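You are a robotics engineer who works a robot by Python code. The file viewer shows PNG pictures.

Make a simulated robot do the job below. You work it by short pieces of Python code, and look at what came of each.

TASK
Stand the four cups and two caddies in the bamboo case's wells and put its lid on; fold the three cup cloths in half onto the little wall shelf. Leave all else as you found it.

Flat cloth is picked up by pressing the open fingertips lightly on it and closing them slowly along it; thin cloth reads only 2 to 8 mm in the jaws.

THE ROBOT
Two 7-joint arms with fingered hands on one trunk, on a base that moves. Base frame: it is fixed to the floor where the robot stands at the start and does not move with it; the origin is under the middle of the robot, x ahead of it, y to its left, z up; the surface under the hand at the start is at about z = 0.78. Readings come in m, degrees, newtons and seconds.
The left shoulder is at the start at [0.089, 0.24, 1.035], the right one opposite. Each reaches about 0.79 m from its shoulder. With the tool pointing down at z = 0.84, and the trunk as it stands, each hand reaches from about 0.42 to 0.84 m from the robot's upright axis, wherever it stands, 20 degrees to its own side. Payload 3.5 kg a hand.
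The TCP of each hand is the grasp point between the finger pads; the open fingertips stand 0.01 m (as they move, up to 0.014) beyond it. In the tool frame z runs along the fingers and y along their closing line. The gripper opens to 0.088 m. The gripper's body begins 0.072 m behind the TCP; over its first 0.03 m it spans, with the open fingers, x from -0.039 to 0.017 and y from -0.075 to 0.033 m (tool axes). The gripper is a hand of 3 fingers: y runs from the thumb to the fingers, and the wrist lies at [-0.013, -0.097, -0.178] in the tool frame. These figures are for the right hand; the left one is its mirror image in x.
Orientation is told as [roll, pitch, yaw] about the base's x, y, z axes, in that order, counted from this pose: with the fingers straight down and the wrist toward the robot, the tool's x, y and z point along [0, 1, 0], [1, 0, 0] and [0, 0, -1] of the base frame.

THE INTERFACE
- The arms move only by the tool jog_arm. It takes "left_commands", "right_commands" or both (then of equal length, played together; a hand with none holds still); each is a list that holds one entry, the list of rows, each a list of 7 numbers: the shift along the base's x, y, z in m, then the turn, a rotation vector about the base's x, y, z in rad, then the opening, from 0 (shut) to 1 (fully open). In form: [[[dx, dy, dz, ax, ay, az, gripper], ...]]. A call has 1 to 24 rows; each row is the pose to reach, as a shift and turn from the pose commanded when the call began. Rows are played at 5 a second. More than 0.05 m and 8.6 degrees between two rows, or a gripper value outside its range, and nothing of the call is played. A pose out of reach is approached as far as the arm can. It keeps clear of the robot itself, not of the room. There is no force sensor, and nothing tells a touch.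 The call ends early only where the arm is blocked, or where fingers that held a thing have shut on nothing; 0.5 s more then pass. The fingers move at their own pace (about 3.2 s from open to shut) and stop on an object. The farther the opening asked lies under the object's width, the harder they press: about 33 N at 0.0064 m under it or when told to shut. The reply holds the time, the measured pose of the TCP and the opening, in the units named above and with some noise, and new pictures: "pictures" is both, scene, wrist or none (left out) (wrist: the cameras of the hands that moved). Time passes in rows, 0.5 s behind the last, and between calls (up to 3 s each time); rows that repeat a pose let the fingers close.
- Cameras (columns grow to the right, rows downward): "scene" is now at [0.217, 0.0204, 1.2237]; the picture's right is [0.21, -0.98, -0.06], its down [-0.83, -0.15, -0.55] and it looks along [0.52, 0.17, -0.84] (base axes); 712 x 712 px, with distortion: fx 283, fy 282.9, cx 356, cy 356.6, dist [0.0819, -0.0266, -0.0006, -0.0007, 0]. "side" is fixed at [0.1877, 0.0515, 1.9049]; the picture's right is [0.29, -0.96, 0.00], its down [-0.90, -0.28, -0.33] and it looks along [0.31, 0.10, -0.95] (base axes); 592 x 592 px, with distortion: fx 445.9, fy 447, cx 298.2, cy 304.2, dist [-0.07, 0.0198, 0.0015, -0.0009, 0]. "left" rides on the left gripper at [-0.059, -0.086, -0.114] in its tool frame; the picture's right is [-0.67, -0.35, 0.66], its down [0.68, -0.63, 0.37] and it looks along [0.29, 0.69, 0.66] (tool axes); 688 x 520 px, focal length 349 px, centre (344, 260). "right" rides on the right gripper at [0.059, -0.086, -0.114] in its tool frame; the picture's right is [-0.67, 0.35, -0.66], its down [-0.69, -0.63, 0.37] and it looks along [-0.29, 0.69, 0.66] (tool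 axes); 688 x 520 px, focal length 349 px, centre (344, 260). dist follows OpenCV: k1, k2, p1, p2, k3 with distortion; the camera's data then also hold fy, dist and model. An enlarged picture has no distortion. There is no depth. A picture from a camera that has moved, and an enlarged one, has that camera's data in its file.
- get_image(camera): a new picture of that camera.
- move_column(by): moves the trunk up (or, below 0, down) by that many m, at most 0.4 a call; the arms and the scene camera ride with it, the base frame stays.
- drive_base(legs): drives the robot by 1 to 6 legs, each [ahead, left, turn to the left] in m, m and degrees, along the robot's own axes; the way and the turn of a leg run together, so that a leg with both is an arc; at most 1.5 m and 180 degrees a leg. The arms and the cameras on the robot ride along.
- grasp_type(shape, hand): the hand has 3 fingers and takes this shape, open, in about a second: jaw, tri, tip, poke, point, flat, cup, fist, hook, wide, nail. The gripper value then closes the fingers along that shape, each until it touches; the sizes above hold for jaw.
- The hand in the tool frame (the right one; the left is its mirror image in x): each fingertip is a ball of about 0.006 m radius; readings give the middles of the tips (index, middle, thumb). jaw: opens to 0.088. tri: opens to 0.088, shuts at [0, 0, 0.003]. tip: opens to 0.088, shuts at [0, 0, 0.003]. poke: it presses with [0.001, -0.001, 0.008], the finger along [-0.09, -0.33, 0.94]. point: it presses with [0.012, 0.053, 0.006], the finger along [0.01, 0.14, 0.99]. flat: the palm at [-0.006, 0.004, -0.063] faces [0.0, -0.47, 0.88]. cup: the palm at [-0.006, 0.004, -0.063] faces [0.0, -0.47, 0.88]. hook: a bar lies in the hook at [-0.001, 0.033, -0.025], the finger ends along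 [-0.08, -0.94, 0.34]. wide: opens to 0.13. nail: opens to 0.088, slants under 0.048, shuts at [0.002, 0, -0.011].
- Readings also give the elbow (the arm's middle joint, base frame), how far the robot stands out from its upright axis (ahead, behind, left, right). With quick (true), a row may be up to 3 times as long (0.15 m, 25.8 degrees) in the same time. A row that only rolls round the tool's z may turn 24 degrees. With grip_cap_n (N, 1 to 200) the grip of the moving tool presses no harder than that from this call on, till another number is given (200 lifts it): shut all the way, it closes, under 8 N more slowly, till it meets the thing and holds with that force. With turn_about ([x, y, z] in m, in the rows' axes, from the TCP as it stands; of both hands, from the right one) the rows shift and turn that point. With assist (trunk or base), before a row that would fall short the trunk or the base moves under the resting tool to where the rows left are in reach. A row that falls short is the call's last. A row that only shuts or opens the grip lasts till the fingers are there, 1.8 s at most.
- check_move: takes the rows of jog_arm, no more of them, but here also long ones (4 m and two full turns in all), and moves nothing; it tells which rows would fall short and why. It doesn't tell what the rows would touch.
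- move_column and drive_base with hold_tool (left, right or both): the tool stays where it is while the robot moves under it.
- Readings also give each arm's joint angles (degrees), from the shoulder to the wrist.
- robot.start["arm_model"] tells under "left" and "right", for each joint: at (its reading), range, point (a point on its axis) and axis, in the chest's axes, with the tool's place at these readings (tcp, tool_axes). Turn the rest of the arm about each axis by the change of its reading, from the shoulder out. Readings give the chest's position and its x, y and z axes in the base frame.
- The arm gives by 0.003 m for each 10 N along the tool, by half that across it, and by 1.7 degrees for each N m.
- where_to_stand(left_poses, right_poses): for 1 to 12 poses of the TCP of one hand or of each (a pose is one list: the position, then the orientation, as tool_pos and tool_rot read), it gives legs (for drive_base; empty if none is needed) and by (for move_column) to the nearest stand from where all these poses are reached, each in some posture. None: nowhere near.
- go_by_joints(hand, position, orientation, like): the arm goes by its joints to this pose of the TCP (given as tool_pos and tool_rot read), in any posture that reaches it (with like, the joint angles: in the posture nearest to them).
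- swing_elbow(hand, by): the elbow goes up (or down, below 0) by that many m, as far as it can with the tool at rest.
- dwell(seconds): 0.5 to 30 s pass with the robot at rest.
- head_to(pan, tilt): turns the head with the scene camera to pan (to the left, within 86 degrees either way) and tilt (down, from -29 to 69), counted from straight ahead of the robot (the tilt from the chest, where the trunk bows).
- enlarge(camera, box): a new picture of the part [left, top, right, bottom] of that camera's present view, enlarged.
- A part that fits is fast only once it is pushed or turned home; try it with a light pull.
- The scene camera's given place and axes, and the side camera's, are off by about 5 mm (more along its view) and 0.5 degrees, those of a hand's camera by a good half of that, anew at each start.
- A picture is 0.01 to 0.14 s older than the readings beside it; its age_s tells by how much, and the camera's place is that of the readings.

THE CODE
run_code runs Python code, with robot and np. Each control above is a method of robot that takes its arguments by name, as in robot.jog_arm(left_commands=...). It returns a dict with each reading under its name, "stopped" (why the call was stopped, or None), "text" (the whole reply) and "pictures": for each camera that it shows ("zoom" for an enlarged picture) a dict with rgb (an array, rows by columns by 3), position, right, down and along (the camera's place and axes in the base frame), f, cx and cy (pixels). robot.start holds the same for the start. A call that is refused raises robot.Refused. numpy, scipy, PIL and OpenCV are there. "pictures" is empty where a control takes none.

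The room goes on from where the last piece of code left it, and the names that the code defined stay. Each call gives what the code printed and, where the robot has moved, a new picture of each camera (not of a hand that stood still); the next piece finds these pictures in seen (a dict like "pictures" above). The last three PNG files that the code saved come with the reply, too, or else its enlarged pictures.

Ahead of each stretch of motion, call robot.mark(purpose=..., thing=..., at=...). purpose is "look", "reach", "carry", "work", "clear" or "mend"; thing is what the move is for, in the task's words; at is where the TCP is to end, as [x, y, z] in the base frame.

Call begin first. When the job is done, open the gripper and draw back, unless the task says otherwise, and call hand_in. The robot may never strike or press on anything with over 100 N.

Request:
begin()

```text
The code runs in /workdir/runs/start0.
time_s: 0.0
left_tool_pos: [0.4166, 0.3469, 0.9519]
left_tool_rot: [0.1, 0.2, 0.1]
left_opening: 0.0877
left_shape: jaw
left_fingertips: [[-0.0044, 0.0482, 0.0015], [0.0083, 0.0508, 0.0026], [-0.0003, -0.0506, 0.0017]]
left_joint angles: [-5.8, 91.2, 43.8, 136.0, 108.9, -94.0, 75.0]
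left_elbow: [0.11, 0.542, 1.055]
right_tool_pos: [0.4617, -0.0695, 1.0016]
right_tool_rot: [0.0, 0.1, 0.1]
right_opening: 0.0875
right_shape: jaw
right_fingertips: [[0.0051, 0.049, 0.0026], [-0.0087, 0.0496, 0.0028], [-0.0004, -0.0508, 0.0011]]
right_joint angles: [131.4, 62.2, -83.8, 127.4, -128.1, 99.7, -115.1]
right_elbow: [0.3369, -0.368, 1.212]
trunk travel left (down, up): [-0.13, 0.325]
robot x, y, heading: [-0.0009, 0.0017, 0.0]
stands out: [0.53, 0.24, 0.61, 0.43]
chest position: [0.0562, 0.0011, 1.0438]
chest axes: [[0.9609, -0.0003, -0.277], [0.0, 1.0, -0.001], [0.277, 0.001, 0.9609]]
head pan, tilt: [12.8, 41.2]
at 0 s; pictures: scene, right, left, side
```

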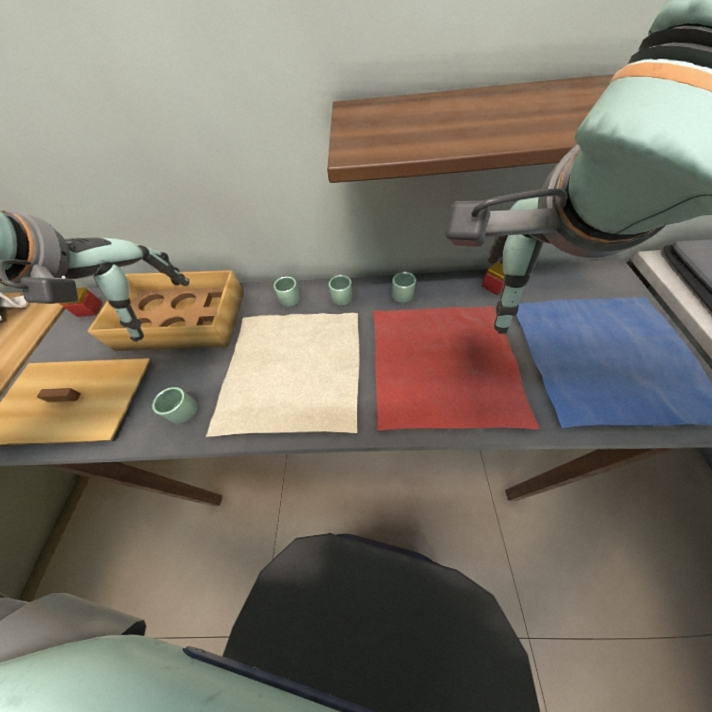

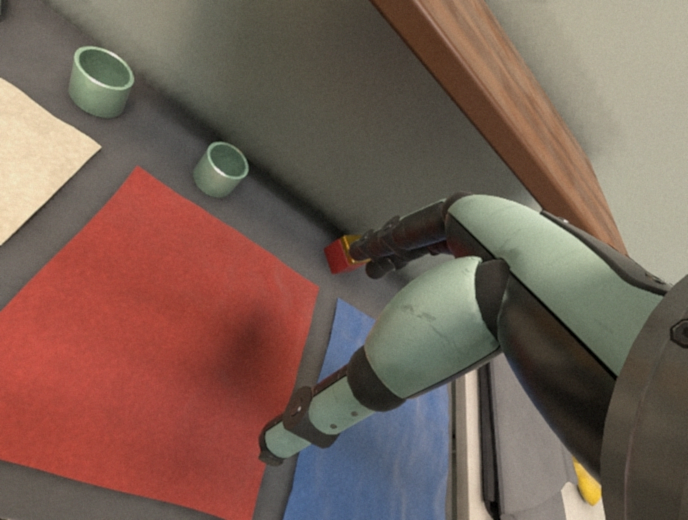

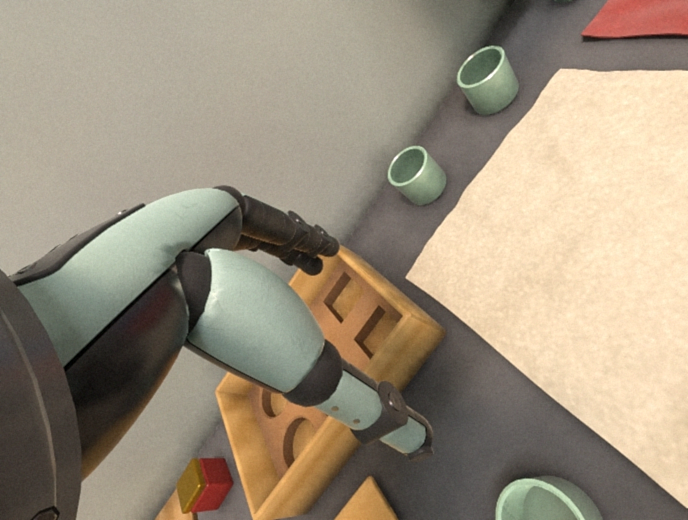

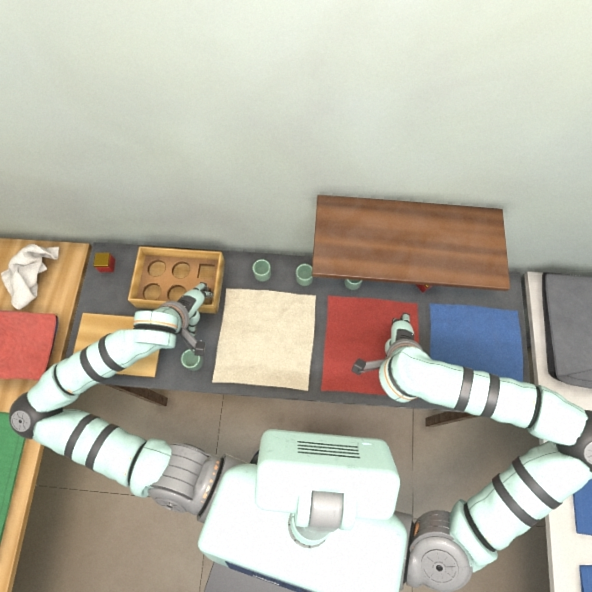

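```python
import numpy as np, cv2
from PIL import Image
print(robot.start.keys())
for k,v in robot.start['pictures'].items():
    print(k,{a:(b if a!='rgb' else b.shape) for a,b in v.items()})
print(robot.start['arm_model'])
print(robot.start['text'])
z1=robot.enlarge(camera='side',box=[70,220,250,400])
z2=robot.enlarge(camera='side',box=[200,220,380,400])
z3=robot.enlarge(camera='side',box=[300,180,540,420])
print({a:(b if a!='rgb' else b.shape) for a,b in z1['pictures']['zoom'].items()})
```

```text
dict_keys(['stopped', 'text', 'time_s', 'left_tool_pos', 'left_tool_rot', 'left_opening', 'left_shape', 'left_fingertips', 'left_joint angles', 'left_elbow', 'right_tool_pos', 'right_tool_rot', 'right_opening', 'right_shape', 'right_fingertips', 'right_joint angles', 'right_elbow', 'trunk travel left (down, up)', 'robot x, y, heading', 'stands out', 'chest position', 'chest axes', 'head pan, tilt', 'pictures', 'arm_model'])
scene {'position': array([0.217 , 0.0204, 1.2237]), 'right': array([ 0.2127, -0.9752, -0.0603]), 'down': array([-0.8255, -0.1463, -0.5451]), 'along': array([ 0.5228,  0.1658, -0.8362]), 'f': 283.0, 'cx': 356.0, 'cy': 356.6, 'fy': 282.9, 'dist': array([ 0.0819, -0.0266, -0.0006, -0.0007,  0.    ]), 'model': 'radial', 'age_s': 0.055, 'rgb': (712, 712, 3)}
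right {'position': array([ 0.3761, -0.011 ,  1.1166]), 'right': array([ 0.3498, -0.6703,  0.6546]), 'down': array([-0.6294, -0.6857, -0.3656]), 'along': array([ 0.6939, -0.2841, -0.6616]), 'f': 349.4, 'cx': 344.0, 'cy': 260.0, 'age_s': 0.051, 'rgb': (520, 688, 3)}
left {'position': array([0.3316, 0.2882, 1.0653]), 'right': array([-0.3493, -0.6694, -0.6557]), 'down': array([-0.6318,  0.6851, -0.3628]), 'along': array([ 0.692 ,  0.2876, -0.6622]), 'f': 349.4, 'cx': 344.0, 'cy': 260.0, 'age_s': 0.042, 'rgb': (520, 688, 3)}
side {'position': array([0.1877, 0.0515, 1.9049]), 'right': array([ 0.2927, -0.9562,  0.    ]), 'down': array([-0.9041, -0.2768, -0.3257]), 'along': array([ 0.3114,  0.0953, -0.9455]), 'f': 445.9, 'cx': 298.2, 'cy': 304.2, 'fy': 447.0, 'dist': array([-0.07  ,  0.0198,  0.0015, -0.0009,  0.    ]), 'model': 'radial', 'age_s': 0.032, 'rgb': (592, 592, 3)}
{'left': {'at': [-5.79, 91.21, 43.8, 135.96, 108.86, -93.96, 74.95], 'range': [[-66.0, 170.0], [-23.0, 147.0], [-147.0, 147.0], [2.0, 144.0], [-164.0, 164.0], [-164.0, 164.0], [-172.0, 172.0]], 'point': [[0.0362, 0.1719, 0.0006], [0.0342, 0.2393, 0.0008], [0.0316, 0.3296, 0.0029], [0.0483, 0.5405, 0.0258], [0.1157, 0.4954, 0.0772], [0.2254, 0.3568, 0.1579], [0.2694, 0.357, 0.1249]], 'axis': [[0.0013, -0.955, -0.2965], [0.9952, 0.0302, -0.093], [0.0281, -0.9993, -0.0234], [0.6212, 0.0358, -0.7828], [-0.5646, 0.7132, -0.4154], [-0.9016, -0.2269, -0.3683], [-0.7992, -0.0044, 0.6011]], 'slides': [False, False, False, False, False, False, False], 'tcp': [0.3677, 0.345, 0.0138], 'tool_axes': [[-0.0035, 1.0, 0.0027], [0.961, 0.0026, 0.2765], [0.2765, 0.0036, -0.961]]}, 'right': {'at': [131.41, 62.18, -83.81, 127.44, -128.15, 99.71, -115.14], 'range': [[-66.0, 170.0], [-23.0, 147.0], [-147.0, 147.0], [2.0, 144.0],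 [-164.0, 164.0], [-164.0, 164.0], [-172.0, 172.0]], 'point': [[0.0363, -0.1741, 0.0003], [0.0512, -0.2317, 0.0319], [0.0989, -0.2803, 0.0913], [0.2234, -0.3696, 0.2389], [0.2471, -0.2769, 0.2459], [0.2548, -0.0848, 0.2171], [0.2988, -0.0846, 0.1841]], 'axis': [[-0.0007, -0.9556, 0.2946], [0.6639, -0.2207, -0.7145], [0.5283, -0.5377, 0.6571], [-0.7172, 0.1317, 0.6844], [0.0397, 0.9881, -0.1485], [-0.0704, 0.3698, -0.9264], [0.8004, 0.003, -0.5995]], 'slides': [False, False, False, False, False, False, False], 'tcp': [0.3974, -0.0715, 0.0733], 'tool_axes': [[-0.0021, 1.0, 0.0022], [0.9605, 0.0014, 0.2784], [0.2784, 0.0027, -0.9605]]}}
time_s: 0.0
left_tool_pos: [0.4166, 0.3469, 0.9519]
left_tool_rot: [0.1, 0.2, 0.1]
left_opening: 0.0877
left_shape: jaw
left_fingertips: [[-0.0044, 0.0482, 0.0015], [0.0083, 0.0508, 0.0026], [-0.0003, -0.0506, 0.0017]]
left_joint angles: [-5.8, 91.2, 43.8, 136.0, 108.9, -94.0, 75.0]
left_elbow: [0.11, 0.542, 1.055]
right_tool_pos: [0.4617, -0.0695, 1.0016]
right_tool_rot: [0.0, 0.1, 0.1]
right_opening: 0.0875
right_shape: jaw
right_fingertips: [[0.0051, 0.049, 0.0026], [-0.0087, 0.0496, 0.0028], [-0.0004, -0.0508, 0.0011]]
right_joint angles: [131.4, 62.2, -83.8, 127.4, -128.1, 99.7, -115.1]
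right_elbow: [0.3369, -0.368, 1.212]
trunk travel left (down, up): [-0.13, 0.325]
robot x, y, heading: [-0.0009, 0.0017, 0.0]
stands out: [0.53, 0.24, 0.61, 0.43]
chest position: [0.0562, 0.0011, 1.0438]
chest axes: [[0.9609, -0.0003, -0.277], [0.0, 1.0, -0.001], [0.277, 0.001, 0.9609]]
head pan, tilt: [12.8, 41.2]
{'position': array([0.1877, 0.0515, 1.9049]), 'right': array([ 0.2927, -0.9562,  0.    ]), 'down': array([-0.9041, -0.2768, -0.3257]), 'along': array([ 0.3114,  0.0953, -0.9455]), 'f': 1431.4, 'cx': 746.7, 'cy': 277.8, 'age_s': 0.032, 'rgb': (592, 592, 3)}
at 0 s; pictures: 002_zoom.png, 003_zoom.png, 004_zoom.png
```

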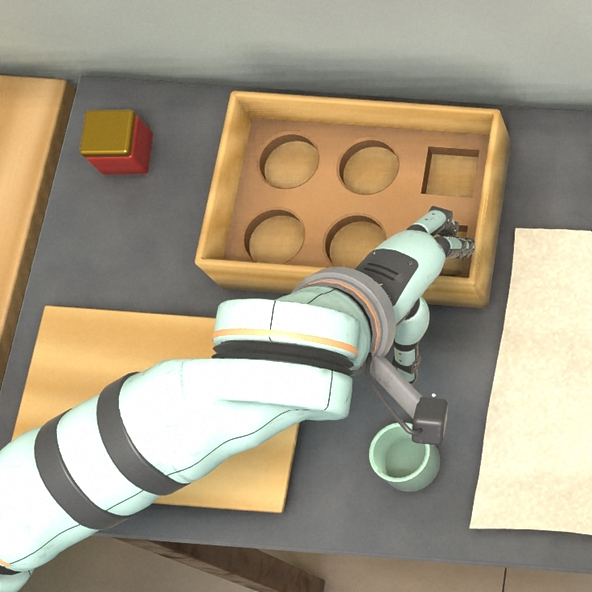

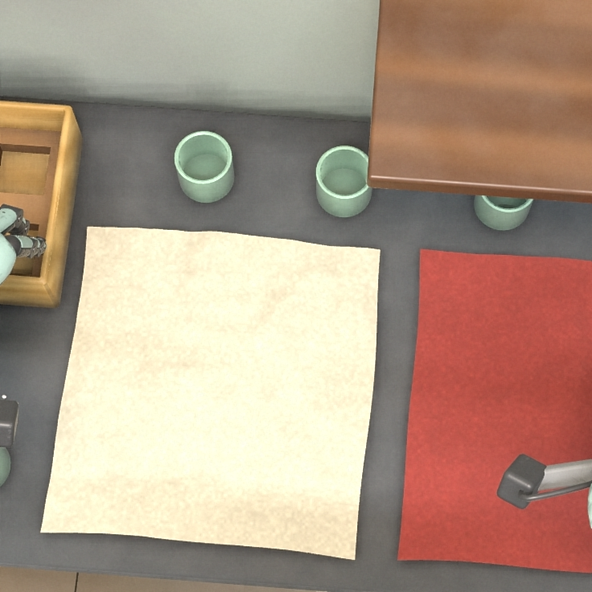

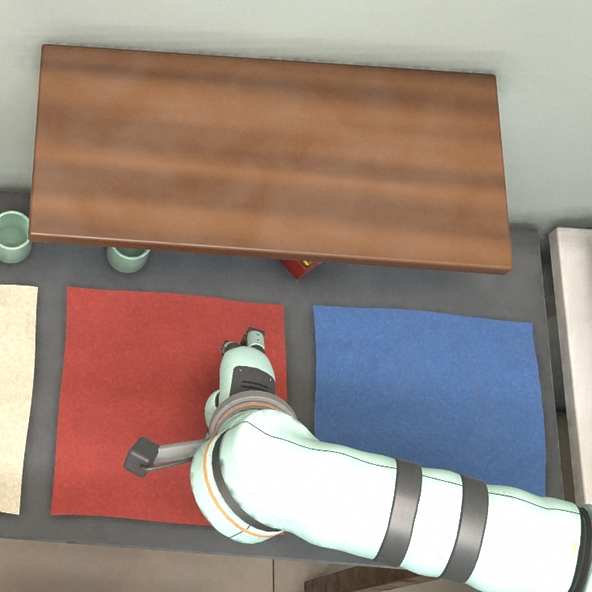

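```python
def ray(cam,u,v):
    fx=cam['f']; fy=cam.get('fy',fx)
    if 'dist' in cam and cam['dist'] is not None:
        K=np.array([[fx,0,cam['cx']],[0,fy,cam['cy']],[0,0,1.]])
        p=cv2.undistortPointsIter(np.array([[[u,v]]],float),K,np.array(cam['dist'],float),None,None,(cv2.TERM_CRITERIA_COUNT|cv2.TERM_CRITERIA_EPS,100,1e-10))[0,0]
    else:
        p=[(u-cam['cx'])/fx,(v-cam['cy'])/fy]
    d=np.array(cam['right'])*p[0]+np.array(cam['down'])*p[1]+np.array(cam['along'])
    return np.array(cam['position'],float),d/np.linalg.norm(d)
def onz(cam,u,v,z):
    o,d=ray(cam,u,v); return o+d*(z-o[2])/d[2]
def tri(*obs):
    A=np.zeros((3,3));b=np.zeros(3);rs=[]
    for c,u,v in obs:
        o,d=ray(c,u,v);M=np.eye(3)-np.outer(d,d);A+=M;b+=M@o;rs.append((o,M))
    p=np.linalg.solve(A,b)
    return p,[round(float(np.linalg.norm(M@(p-o))),4) for o,M in rs]
def proj(cam,P):
    P=np.atleast_2d(np.array(P,float))-np.array(cam['position'])
    x=P@np.array(cam['right']);y=P@np.array(cam['down']);z=P@np.array(cam['along'])
    x=x/z;y=y/z
    if 'dist' in cam and cam['dist'] is not None:
        k1,k2,p1,p2,k3=cam['dist'];r2=x*x+y*y;s=1+k1*r2+k2*r2**2+k3*r2**3
        x,y=x*s+2*p1*x*y+p2*(r2+2*x*x),y*s+p1*(r2+2*y*y)+2*p2*x*y
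    return np.c_[cam['f']*x+cam['cx'],cam.get('fy',cam['f'])*y+cam['cy']]
np.set_printoptions(precision=4,suppress=True,linewidth=160)
S1,S2,S3=[z['pictures']['zoom'] for z in (z1,z2,z3)]
P0=robot.start['pictures']
H1=robot.enlarge(camera='scene',box=[0,230,250,480])['pictures']['zoom']
H2=robot.enlarge(camera='scene',box=[195,245,425,475])['pictures']['zoom']
H3=robot.enlarge(camera='scene',box=[440,200,712,472])['pictures']['zoom']
```

```text
at 0 s; pictures: 005_zoom.png, 006_zoom.png, 007_zoom.png
```

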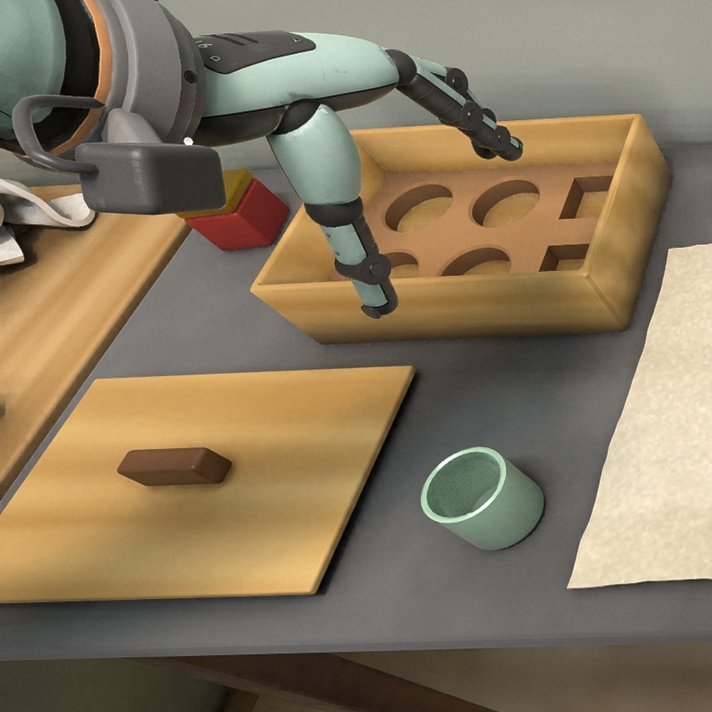

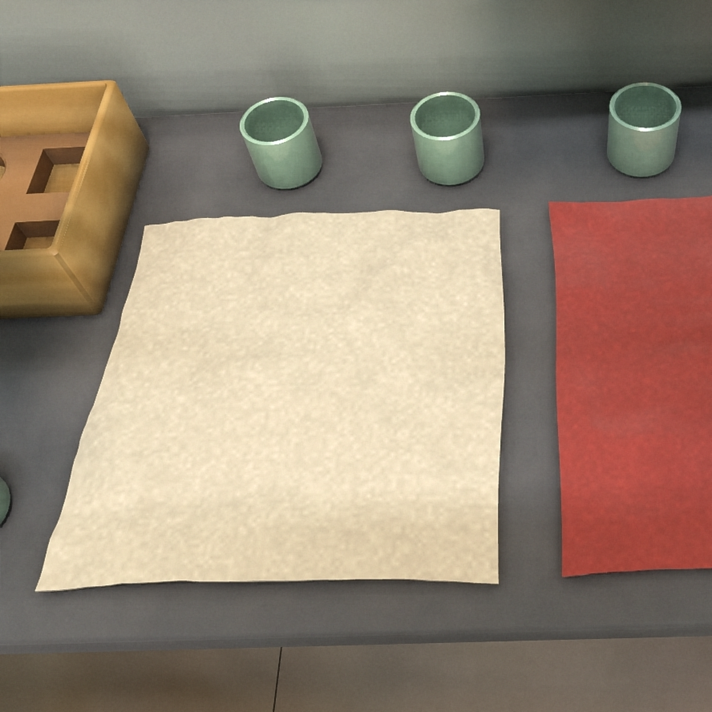

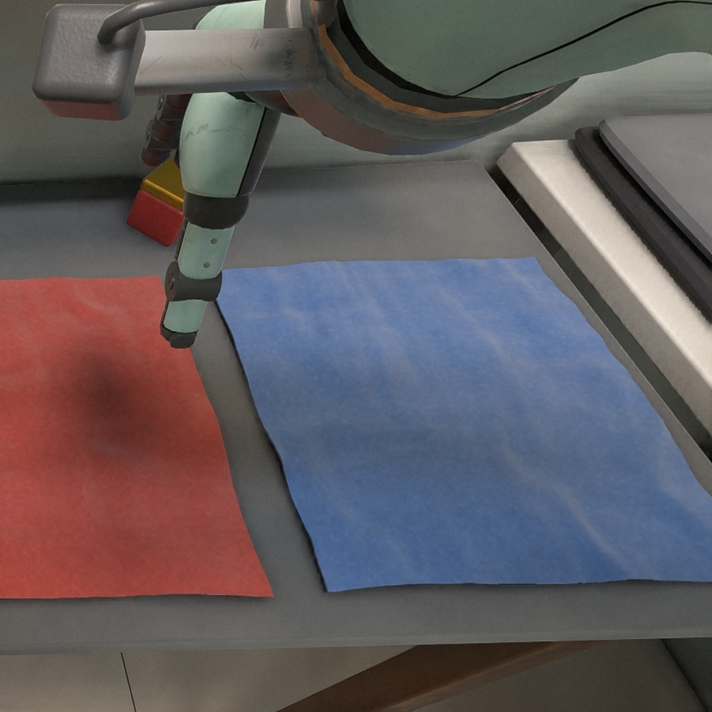

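```python
L0,R0,SC0,SD0=P0['left'],P0['right'],P0['scene'],P0['side']
def T(n,*o):
    p,r=tri(*o);print(n,p,r);return p
T('cream BL',(S2,87,227),(H2,145,226),(L0,406,276))
T('cream BL',(S2,87,227),(H2,145,226))
T('cream BR',(S2,380,249),(H2,500,210),(L0,559,69),(R0,101,147))
T('cream BR',(L0,559,69),(R0,101,147))
T('cream FR',(S2,355,559),(H2,498,584))
T('cream FL',(S2,41,532),(H2,36,591))
T('red BL',(S2,421,250),(H2,549,202),(L0,581,38),(R0,138,166))
T('red BL',(L0,581,38),(R0,138,166))
T('red FL',(S2,398,560),(H2,563,577))
T('red BR',(S3,285,305),(R0,318,288))
T('blue BL',(S3,314,306),(R0,338,297))
T('blue BR',(S3,532,323),(H3,535,257))
T('shelf BL',(S3,43,44),(SC0,333,101))
T('shelf FL',(S3,30,234),(SC0,328,170))
T('case BR top',(S1,499,109),(H1,640,114))
T('case FR top',(S1,478,286),(H1,585,277))
T('case FL top',(S1,195,262),(H1,251,290))
T('lid BR',(H1,414,367),(L0,371,476))
T('lid BL',(S1,45,307),(H1,95,380))
T('lid FR',(S1,283,512),(H1,316,594))
T('cupA',(S1,400,452),(H1,463,485))
T('cupB',(S2,204,157),(H2,275,120),(L0,408,165))
T('cupC',(S2,344,172),(H2,446,115),(L0,481,66),(R0,103,67))
T('cupD',(H2,645,106),(R0,227,160))
```

```text
cream BL [0.5429 0.36   0.785 ] [0.0029, 0.0016, 0.0013]
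cream BL [0.5442 0.3621 0.7818] [0.0021, 0.0021]
cream BR [0.5957 0.1262 0.7836] [0.0017, 0.0009, 0.0023, 0.0025]
cream BR [0.5978 0.1254 0.7818] [0.002, 0.002]
cream FR [0.3437 0.0731 0.8095] [0.001, 0.001]
cream FL [0.2989 0.3098 0.7849] [0.003, 0.003]
red BL [0.6052 0.0946 0.7849] [0.0025, 0.0022, 0.0011, 0.0024]
red BL [0.6084 0.0935 0.7816] [0.0003, 0.0003]
red FL [0.3508 0.0427 0.8172] [0.0005, 0.0005]
red BR [ 0.6533 -0.1412  0.7844] [0.0004, 0.0004]
blue BL [ 0.6591 -0.1699  0.7915] [0.0014, 0.0014]
blue BR [ 0.7138 -0.4032  0.7854] [0.0033, 0.0033]
shelf BL [0.7102 0.1681 1.0774] [0.0009, 0.0009]
shelf FL [0.5305 0.127  1.0774] [0.0007, 0.0007]
case BR top [0.6213 0.3963 0.8364] [0.0012, 0.0012]
case FR top [0.4702 0.3575 0.8425] [0.0008, 0.0008]
case FL top [0.4276 0.5821 0.8329] [0.0027, 0.0027]
lid BR [0.4125 0.4781 0.7943] [0.0017, 0.0017]
lid BL [0.3666 0.7088 0.7833] [0.0028, 0.0028]
lid FR [0.2678 0.4564 0.7803] [0.0028, 0.0028]
cupA [0.3337 0.3733 0.8216] [0.0026, 0.0026]
cupB [0.6141 0.2811 0.824 ] [0.0012, 0.0009, 0.0004]
cupC [0.6346 0.1692 0.8242] [0.0012, 0.0009, 0.0007, 0.0015]
cupD [0.6722 0.0432 0.8146] [0.0014, 0.0014]
at 0 s; pictures: none, as the robot has not moved
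```

```python
Z={}
def zoom(name,cam,box,save=True):
    z=robot.enlarge(camera=cam,box=box)['pictures']['zoom']; z['cam']=cam; Z[name]=z
    if save: Image.fromarray(z['rgb']).save(name+'.png')
    return z
zoom('s_case','side',[124,228,232,336])
zoom('l_case','left',[200,235,480,515])
zoom('h_case','scene',[55,245,255,375])
```

```text
at 0 s; pictures: s_case.png, l_case.png, h_case.png
```

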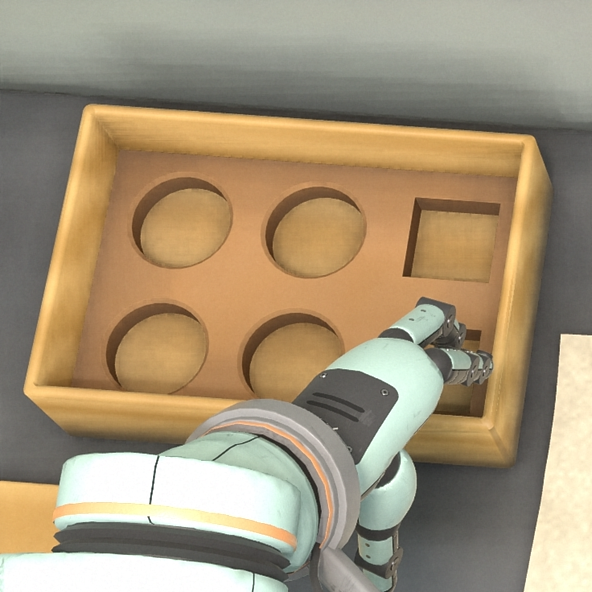

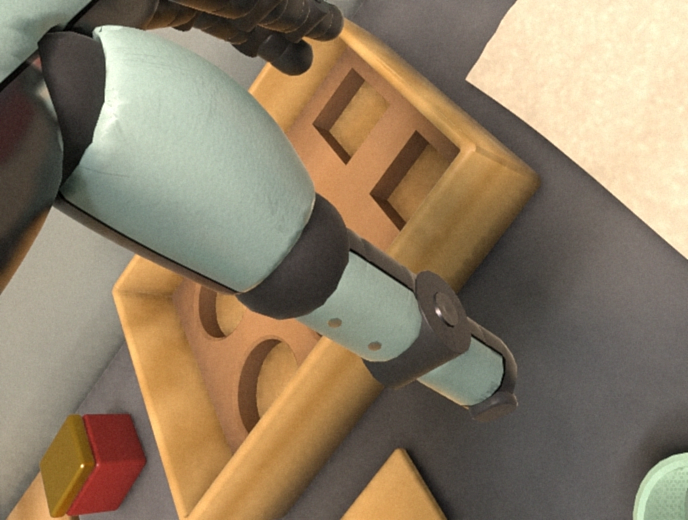

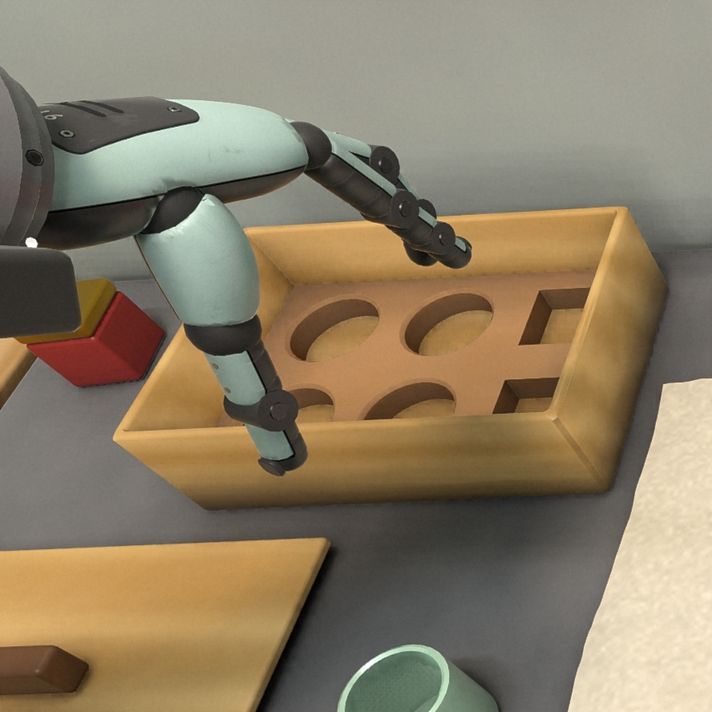

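```python
zoom('l_cups','left',[370,20,650,290])
zoom('r_cups','right',[50,30,270,210])
zoom('r_cad','right',[290,210,410,310])
```

```text
at 0 s; pictures: l_cups.png, r_cups.png, r_cad.png
```

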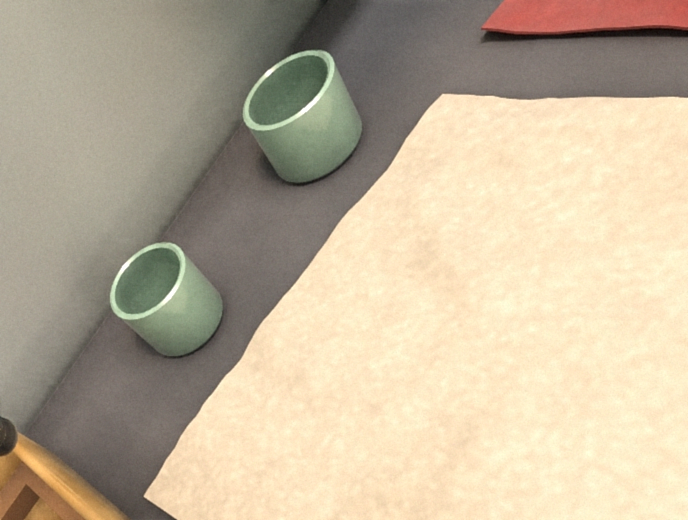

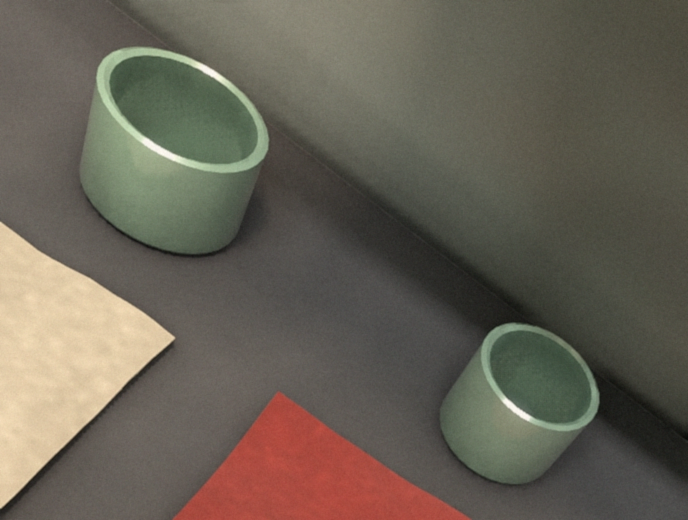

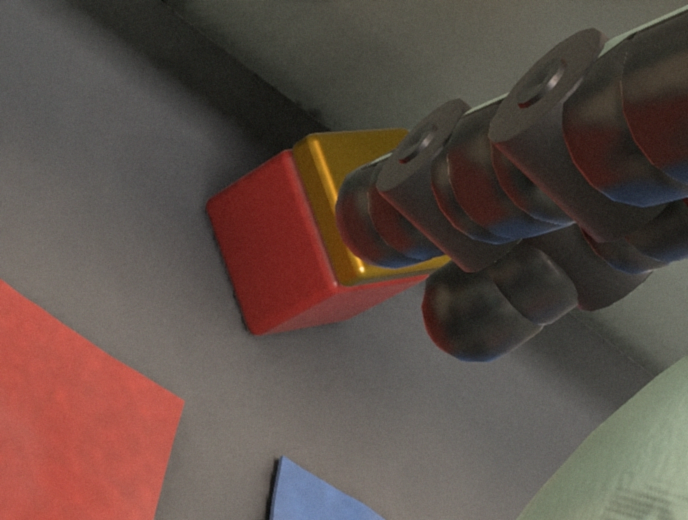

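```python
zoom('h_lid','scene',[0,330,170,460])
zoom('s_cad','side',[70,225,140,295])
zoom('l_cad','left',[150,420,270,520])
```

```text
at 0 s; pictures: h_lid.png, s_cad.png, l_cad.png
```

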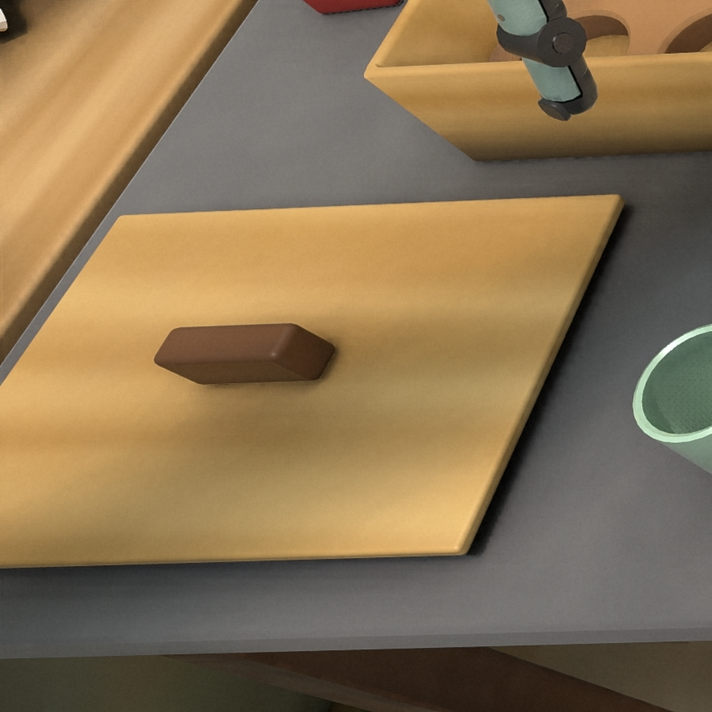

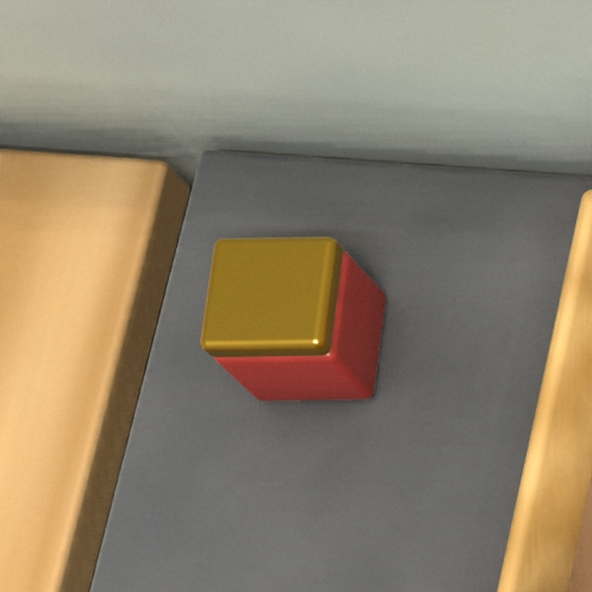

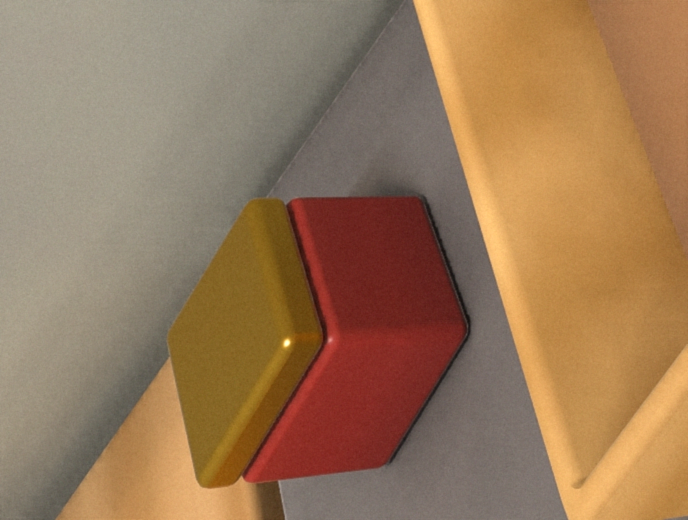

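```python
from scipy.spatial.transform import Rotation as Rot
from scipy.optimize import least_squares
for n,z,c in [('S1',S1,'side'),('S2',S2,'side'),('S3',S3,'side'),('H1',H1,'scene'),('H2',H2,'scene'),('H3',H3,'scene'),('L0',L0,'left'),('R0',R0,'right'),('SC0',SC0,'scene'),('SD0',SD0,'side')]:
    z['cam']=c;Z[n]=z
R_ref=np.array([[0,1,0],[1,0,0],[0,0,-1.]]).T
def Rtool(rpy): return Rot.from_euler('xyz',rpy,degrees=True).as_matrix()@R_ref
def rpy_of(R): return Rot.from_matrix(R@R_ref.T).as_euler('xyz',degrees=True)
CAL={c:np.zeros(6) for c in ['side','scene','left','right']}
def fix(cam,d=None,name=None):
    if d is None: d=CAL[name or cam['cam']]
    R=np.c_[cam['right'],cam['down'],cam['along']]
    U,_,Vt=np.linalg.svd(R);R=U@Vt
    R2=R@Rot.from_rotvec(d[3:]).as_matrix()
    c=dict(cam);c['position']=np.array(cam['position'])+R@d[:3];c['right'],c['down'],c['along']=R2.T
    return c
TH=np.radians(12.8); RT=Rot.from_euler('z',TH).as_matrix()
def tb(p): return np.array(p)@RT      # base -> table axes
def bt(p): return np.array(p)@RT.T
OBS={
'creamBL':[('S2',87,227),('H2',145,226),('l_cups',144,495),('l_case',465,81),('s_case',561,334),('h_case',664,383)],
'creamBR':[('S2',380,249),('H2',500,210),('l_cups',442,94),('r_cups',175,338)],
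'creamFR':[('S2',355,559),('H2',498,584)],
'creamFL':[('S2',41,532),('H2',36,591)],
'redBL':[('S2',421,250),('H2',549,202),('l_cups',482,29),('r_cups',280,392)],
'redFL':[('S2',398,560),('H2',563,577)],
'redBR':[('S3',285,305),('r_cad',184,401)],
'blueBL':[('S3',314,306),('r_cad',282,456)],
'blueBR':[('S3',532,323),('H3',535,257)],
'w5BL':[('s_case',414,197),('l_case',313,124),('h_case',538,289)],
'w5FL':[('s_case',402,276),('l_case',346,164),('h_case',518,346)],
'w5BR':[('s_case',501,203),('l_case',354,67)],
'w5BLb':[('s_case',421,209),('l_case',330,131),('h_case',552,309)],
'w6BL':[('l_case',370,194),('h_case',505,378)],
'w6BR':[('s_case',482,330),('l_case',416,129)],
'cupB':[('S2',204,157),('H2',275,120),('l_cups',148,281)],
'cupC':[('S2',344,172),('H2',446,115),('l_cups',289,90),('r_cups',182,109)],
'cupD':[('H2',645,106),('r_cups',540,377)],
'cupA':[('S1',400,452),('H1',463,485)],
'cad1FRb':[('s_cad',375,399),('l_cad',469,327),('h_case',143,379)],
'cad1FLb':[('s_cad',258,401),('l_cad',387,465),('h_case',78,386)],
'cad1BRb':[('s_cad',387,294),('l_cad',423,196),('h_case',165,333)],
'lidBR':[('h_lid',621,195),('l_case',402,448)],
'lidBL':[('h_lid',119,215),('S1',45,307)],
'lidFR':[('h_lid',466,552),('S1',283,511)],
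'caseFRin':[('s_case',484,416),('h_case',554,417),('l_case',461,151)],
'caseBLin':[('s_case',94,112),('l_case',122,293)],
'caseBRin':[('s_case',524,142),('h_case',617,212)],
'caseFLin':[('s_case',39,386),('h_case',123,432)],
'caseFRb':[('s_case',513,467),('h_case',611,492),('l_case',541,181)],
'caseFLb':[('s_case',68,433),('h_case',208,509)],
'shelfBL':[('S3',43,44),('SC0',333,101)],
'shelfFL':[('S3',30,234),('SC0',328,170)],
}
st=robot.start
def tips(s,h): return np.array(s[h+'_tool_pos'])+np.array(s[h+'_fingertips'])@Rtool(s[h+'_tool_rot']).T
tl,tr=tips(st,'left'),tips(st,'right')
for v,t in [('h_case',tl),('l_case',tl),('s_case',tl),('r_cad',tr),('H3',tr),('S3',tr)]:
    print(v,proj(Z[v],t).round(0).tolist())
FIXED=[]  # (view,u,v,point,sigma_px)
ZP={k:('cloth',0.0015) for k in OBS if k[:3] in('cre','red','blu')}
ZP.update({k:('tab',0.001) for k in ['cad1FRb','cad1FLb','cad1BRb','caseFRb','caseFLb']})
ZP.update({k:('cup',0.0005) for k in ['cupA','cupB','cupC','cupD']})
ZP.update({k:('ins',0.0003) for k in ['w5BL','w5FL','w5BR','w6BL','w6BR']})
ZP.update({k:('ctop',0.001) for k in ['caseFRin','caseBLin','caseBRin','caseFLin']})
ZP.update({k:('lid',0.001) for k in ['lidBR','lidBL','lidFR']})
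ZP.update({k:('shelf',0.001) for k in ['shelfBL','shelfFL']})
def bundle(verbose=True):
    names=list(OBS);cams=list(CAL);lv=sorted(set(v[0] for v in ZP.values()))
    p0=[tri(*[(fix(Z[v]),u,w) for v,u,w in OBS[n]])[0] if len(OBS[n])>1 else onz(fix(Z[OBS[n][0][0]]),*OBS[n][0][1:],0.78) for n in names]
    z0=[np.mean([p[2] for n,p in zip(names,p0) if n in ZP and ZP[n][0]==l]) for l in lv]
    x0=np.r_[np.concatenate([CAL[c] for c in cams]),z0,np.ravel(p0)]
    def f(x,rep=False):
        cal={c:x[6*i:6*i+6] for i,c in enumerate(cams)};zz=dict(zip(lv,x[24:24+len(lv)]));P=x[24+len(lv):].reshape(-1,3)
        V={}
        def g(v):
            if v not in V: V[v]=fix(Z[v],cal[Z[v]['cam']])
            return V[v]
        r=[]
        for c in cams:
            s=np.array([.004,.004,.006,.006,.006,.006]) if c in('side','scene') else np.array([.002,.002,.003,.0035,.0035,.0035])
            r+=list(cal[c]/s)
        for n,p in zip(names,P):
            for v,u,w in OBS[n]:
                e=proj(g(v),p)[0]-[u,w]; r+=list(e/1.5)
                if rep and np.abs(e).max()>3: print('  res',n,v,e)
            if n in ZP: r.append((p[2]-zz[ZP[n][0]])/ZP[n][1])
        for v,u,w,p,s in FIXED:
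            e=proj(g(v),p)[0]-[u,w]; r+=list(e/s)
            if rep: print('  fixed',v,e)
        return np.array(r)
    s=least_squares(f,x0,loss='soft_l1',x_scale=0.003)
    for i,c in enumerate(cams): CAL[c]=s.x[6*i:6*i+6]
    PT=dict(zip(names,s.x[24+len(lv):].reshape(-1,3)))
    if verbose:
        f(s.x,True)
        for c in cams: print(c,CAL[c][:3]*1000,np.degrees(CAL[c][3:]))
        print(dict(zip(lv,s.x[24:24+len(lv)].round(4))))
        for n in names: print(n,PT[n],tb(PT[n]))
    return PT
PT=bundle()
```

```text
h_case [[445.0, 260.0], [421.0, 254.0], [279.0, 465.0]]
l_case [[325.0, 28.0], [296.0, 54.0], [487.0, 380.0]]
s_case [[483.0, 370.0], [458.0, 357.0], [389.0, 583.0]]
r_cad [[369.0, 210.0], [457.0, 298.0], [-61.0, 1201.0]]
H3 [[164.0, 159.0], [198.0, 162.0], [193.0, 338.0]]
S3 [[228.0, 347.0], [243.0, 351.0], [208.0, 455.0]]
  res caseFRin h_case [-2.1862 -3.3032]
  res caseBLin l_case [-1.861  -3.2885]
  res caseFLin h_case [3.252  0.7813]
side [ 0.0082 -0.2778  3.07  ] [ 0.0659  0.121  -0.4121]
scene [ 4.1154  0.7082 -5.4176] [-0.1009 -0.1824 -0.181 ]
left [0.2914 0.8106 0.5397] [0.1294 0.0648 0.049 ]
right [ 0.3532 -0.8564 -0.4527] [0.0011 0.0245 0.0921]
{'cloth': np.float64(0.7836), 'ctop': np.float64(0.8363), 'cup': np.float64(0.8227), 'ins': np.float64(0.7996), 'lid': np.float64(0.7914), 'shelf': np.float64(1.0789), 'tab': np.float64(0.7777)}
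creamBL [0.5437 0.3603 0.7827] [0.61   0.2309 0.7827]
creamBR [0.597  0.125  0.7826] [ 0.6099 -0.0103  0.7826]
creamFR [0.3499 0.0718 0.7836] [ 0.3571 -0.0076  0.7836]
creamFL [0.298  0.3074 0.7842] [0.3587 0.2337 0.7842]
redBL [0.6069 0.0933 0.785 ] [ 0.6125 -0.0435  0.785 ]
redFL [0.3596 0.0402 0.7837] [ 0.3596 -0.0405  0.7837]
redBR [ 0.6579 -0.1421  0.7835] [ 0.6101 -0.2843  0.7835]
blueBL [ 0.6671 -0.1731  0.7837] [ 0.6122 -0.3166  0.7837]
blueBR [ 0.7193 -0.4073  0.7837] [ 0.6112 -0.5566  0.7837]
w5BL [0.5854 0.4514 0.7996] [0.6708 0.3105 0.7996]
w5FL [0.5436 0.4413 0.7996] [0.6279 0.3099 0.7996]
w5BR [0.5952 0.4086 0.7996] [0.6709 0.2666 0.7996]
w5BLb [0.5862 0.4517 0.7829] [0.6717 0.3106 0.7829]
w6BL [0.5191 0.4356 0.7996] [0.6028 0.3098 0.7996]
w6BR [0.5289 0.3935 0.7996] [0.6029 0.2665 0.7996]
cupB [0.615  0.2808 0.8226] [0.6619 0.1376 0.8226]
cupC [0.6362 0.1688 0.8228] [0.6578 0.0236 0.8228]
cupD [0.6648 0.0405 0.8227] [ 0.6573 -0.1078  0.8227]
cupA [0.3322 0.3704 0.8228] [0.406  0.2876 0.8228]
cad1FRb [0.4979 0.6761 0.7786] [0.6353 0.549  0.7786]
cad1FLb [0.4858 0.7136 0.7776] [0.6319 0.5882 0.7776]
cad1BRb [0.5341 0.6893 0.7777] [0.6735 0.5538 0.7777]
lidBR [0.4118 0.4807 0.7917] [0.5081 0.3775 0.7917]
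lidBL [0.3623 0.699  0.7915] [0.5082 0.6014 0.7915]
lidFR [0.2655 0.447  0.7909] [0.3579 0.377  0.7909]
caseFRin [0.4774 0.3659 0.8354] [0.5466 0.251  0.8354]
caseBLin [0.567  0.6051 0.8356] [0.687  0.4645 0.8356]
caseBRin [0.6156 0.3981 0.8366] [0.6885 0.2519 0.8366]
caseFLin [0.4275 0.5708 0.8388] [0.5434 0.4619 0.8388]
caseFRb [0.4729 0.3599 0.7776] [0.5409 0.2462 0.7776]
caseFLb [0.4234 0.5754 0.7772] [0.5404 0.4673 0.7772]
shelfBL [0.7107 0.1673 1.079 ] [0.7301 0.0056 1.079 ]
shelfFL [0.5317 0.1255 1.0788] [0.5463 0.0045 1.0788]
at 0 s; pictures: none, as the robot has not moved
```

```python
F=lambda v:fix(Z[v])
def tz(v,u,w,z): return tb(onz(F(v),u,w,z))
def circ(pts):
    pts=np.array(pts)[:,:2];A=np.c_[2*pts,np.ones(len(pts))];s=np.linalg.lstsq(A,(pts**2).sum(1),rcond=None)[0]
    return s[:2],np.sqrt(s[2]+s[0]**2+s[1]**2)
print('w1',circ([tz('s_case',*p,0.798) for p in [(132,228),(185,177),(232,212),(175,268),(150,188),(220,247)]]))
print('w2',circ([tz('s_case',*p,0.798) for p in [(265,236),(320,186),(366,225),(312,278),(284,197),(352,260)]]))
print('w3',circ([tz('s_case',*p,0.798) for p in [(106,358),(160,303),(208,345),(125,314),(190,386)]]))
print('w4',circ([tz('s_case',*p,0.798) for p in [(242,365),(298,311),(343,345),(262,322),(250,390)]]))
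print('cupB',circ([tz('H2',*p,0.8227) for p in [(240,124),(277,97),(309,116),(273,143)]]))
print('cupA',circ([tz('H1',*p,0.8227) for p in [(421,497),(478,447),(506,475),(450,523)]]))
print('cupC',circ([tz('r_cups',*p,0.8227) for p in [(97,75),(135,46),(269,140),(228,173)]]))
for n,o in [('cad1 top FR',[('s_cad',318,344),('l_cad',287,342)]),('cad1 body FR',[('s_cad',331,355),('l_cad',327,340)]),('cad1 FL top',[('s_cad',203,347),('l_cad',200,485)])]:
    p,r=tri(*[(F(v),a,b) for v,a,b in o]);print(n,tb(p),r)
print('cad2 bottom',tz('r_cad',205,208,0.779),tz('r_cad',253,337,0.779),tz('H3',126,222,0.779),tz('H3',167,247,0.779),tz('S3',298,279,0.779))
print('knob base',[tz('h_lid',*p,0.7914) for p in [(203,384),(317,379),(335,345)]])
for z in (0.805,0.81,0.815): print('knob top',z,[tz('h_lid',*p,z) for p in [(154,361),(274,359),(291,323),(173,327)]])
print('table edge',tz('H2',0,648,0.779),tz('H2',712,630,0.779),tz('H3',700,632,0.779),'back',tz('s_cad',204,151,0.779),tz('H3',478,160,0.779))
print('shelf',[tz('S3',*p,1.079) for p in [(43,44),(30,234),(496,74),(511,267)]],tz('SC0',329,183,1.06))
print('cloth front', tz('H3',273,597,0.783),tz('H3',327,592,0.783))
print('left table',tz('SD0',88,244,0.80),tz('SD0',25,500,0.80),'right',tz('SD0',527,272,0.80),tz('SD0',548,560,0.80))
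print('legs',tz('SC0',220,500,0.0),tz('SC0',508,495,0.0),'base front',tz('SC0',330,535,0.25),tz('SC0',240,620,0.25),tz('SC0',520,650,0.25))
def overlay(v,polys,name,cam=None):
    c=cam or F(v);im=np.ascontiguousarray(c['rgb']).copy()
    for P in polys:
        q=proj(c,bt(P));cv2.polylines(im,[(q*16).round().astype(np.int32)],True,(0,255,255),1,cv2.LINE_AA,4)
    Image.fromarray(im).save(name)
def ring(c,r,z): a=np.linspace(0,2*np.pi,48);return np.c_[c[0]+r*np.cos(a),c[1]+r*np.sin(a),np.full(48,z)]
def rect(c,hx,hy,z,yaw=0):
    R=Rot.from_euler('z',yaw,degrees=True).as_matrix()
    return np.array([[hx,hy,0],[hx,-hy,0],[-hx,-hy,0],[-hx,hy,0]])@R.T+[c[0],c[1],z]
```

```text
w1 (array([0.6488, 0.425 ]), np.float64(0.02496347003463702))
w2 (array([0.649 , 0.3576]), np.float64(0.02512489741378265))
w3 (array([0.5797, 0.4244]), np.float64(0.025404136298568393))
w4 (array([0.581 , 0.3574]), np.float64(0.025139289837190902))
cupB (array([0.6622, 0.1376]), np.float64(0.022606737828617135))
cupA (array([0.4068, 0.2878]), np.float64(0.023109082196527554))
cupC (array([0.6589, 0.0228]), np.float64(0.02325699930056113))
cad1 top FR [0.6354 0.55   0.8232] [0.0001, 0.0001]
cad1 body FR [0.6353 0.5496 0.8141] [0.0002, 0.0002]
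cad1 FL top [0.6314 0.5868 0.8232] [0.0002, 0.0002]
cad2 bottom [ 0.6712 -0.2765  0.779 ] [ 0.6434 -0.3017  0.779 ] [ 0.6729 -0.2744  0.779 ] [ 0.6432 -0.2991  0.779 ] [ 0.6441 -0.3008  0.779 ]
knob base [array([0.4271, 0.516 , 0.7914]), array([0.4277, 0.4695, 0.7914]), array([0.4424, 0.4698, 0.7914])]
knob top 0.805 [array([0.4308, 0.5249, 0.805 ]), array([0.43  , 0.4759, 0.805 ]), array([0.4454, 0.4774, 0.805 ]), array([0.4454, 0.5259, 0.805 ])]
knob top 0.81 [array([0.4282, 0.5183, 0.81  ]), array([0.4274, 0.4699, 0.81  ]), array([0.4427, 0.4714, 0.81  ]), array([0.4427, 0.5193, 0.81  ])]
knob top 0.815 [array([0.4256, 0.5117, 0.815 ]), array([0.4249, 0.4639, 0.815 ]), array([0.4399, 0.4654, 0.815 ]), array([0.4399, 0.5127, 0.815 ])]
table edge [0.3315 0.2479 0.779 ] [ 0.333  -0.1125  0.779 ] [ 0.335  -0.5059  0.779 ] back [0.7217 0.6273 0.779 ] [ 0.7251 -0.5731  0.779 ]
shelf [array([0.7301, 0.0055, 1.079 ]), array([0.5463, 0.0044, 1.079 ]), array([ 0.7325, -0.3949,  1.079 ]), array([ 0.5493, -0.394 ,  1.079 ])] [0.5587 0.007  1.06  ]
cloth front [ 0.3591 -0.2827  0.783 ] [ 0.3613 -0.3139  0.783 ]
left table [0.7052 0.6311 0.8   ] [0.0448 0.6304 0.8   ] right [ 0.7203 -0.5841  0.8   ] [ 0.0144 -0.5778  0.8   ]
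legs [0.3666 0.5743 0.    ] [ 0.371  -0.5259  0.    ] base front [0.2381 0.1024 0.25  ] [0.0651 0.3223 0.25  ] [ 0.0183 -0.3541  0.25  ]
at 0 s; pictures: none, as the robot has not moved
```

```python
zoom('h_hand','scene',[60,215,210,365])
zoom('l_hand','left',[140,150,460,480])
zoom('s_rwrist','side',[345,300,475,430])
AM=robot.start['arm_model']
def chest(s): return np.array(s['chest position']),np.array(s['chest axes']).T
def fk(h,q,ch):
    m=AM[h];R=np.eye(3);t=np.zeros(3);pts=[];axs=[]
    for i in range(7):
        a=np.array(m['axis'][i]);a=a/np.linalg.norm(a);p=np.array(m['point'][i])
        pts.append(R@p+t);axs.append(R@a)
        Ri=Rot.from_rotvec(a*np.radians(q[i]-m['at'][i])).as_matrix()
        t=t+R@(p-Ri@p);R=R@Ri
    P=R@np.array(m['tcp'])+t;Rt=R@np.array(m['tool_axes']).T
    c,C=ch
    return C@P+c,C@Rt,np.array(pts)@C.T+c,np.array(axs)@C.T
for h in('left','right'):
    p,R,pts,axs=fk(h,st[h+'_joint angles'],chest(st));print(h,p,rpy_of(R));print(pts);print(axs)
    print(np.linalg.norm(pts[3]-pts[1]),np.linalg.norm(pts[5]-pts[3]))
```

```text
left [0.4131 0.3459 0.9547] [0.1359 0.0771 0.153 ]
[[0.0912 0.173  1.0342]
 [0.0893 0.2404 1.0349]
 [0.0874 0.3307 1.0375]
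 [0.1097 0.5416 1.0546]
 [0.1887 0.4965 1.0854]
 [0.3164 0.3579 1.1326]
 [0.3495 0.358  1.0887]]
[[-0.0809 -0.9553 -0.2843]
 [ 0.9305  0.0299 -0.3652]
 [ 0.0206 -0.9994 -0.0291]
 [ 0.3799  0.0347 -0.9244]
 [-0.6573  0.7133 -0.2433]
 [-0.9686 -0.2264 -0.1032]
 [-0.6008 -0.0034  0.7995]]
0.30256533348822423 0.28733772533464247
right [ 0.4585 -0.0705  1.0043] [ 0.1581 -0.0432 -0.0005]
[[ 0.0912 -0.173   1.0342]
 [ 0.1142 -0.2306  1.0605]
 [ 0.1765 -0.2792  1.1044]
 [ 0.337  -0.3684  1.2118]
 [ 0.3618 -0.2757  1.2119]
 [ 0.3614 -0.0837  1.1821]
 [ 0.3945 -0.0835  1.1381]]
[[ 0.0809 -0.9553  0.2842]
 [ 0.4399 -0.2216 -0.8703]
 [ 0.6895 -0.5375  0.4855]
 [-0.4995  0.1325  0.8562]
 [-0.0021  0.9881 -0.1541]
 [-0.3246  0.3698 -0.8706]
 [ 0.6025  0.0022 -0.7982]]
0.3025249459311542 0.2873525981248217
at 0 s; pictures: h_hand.png, l_hand.png, s_rwrist.png
```

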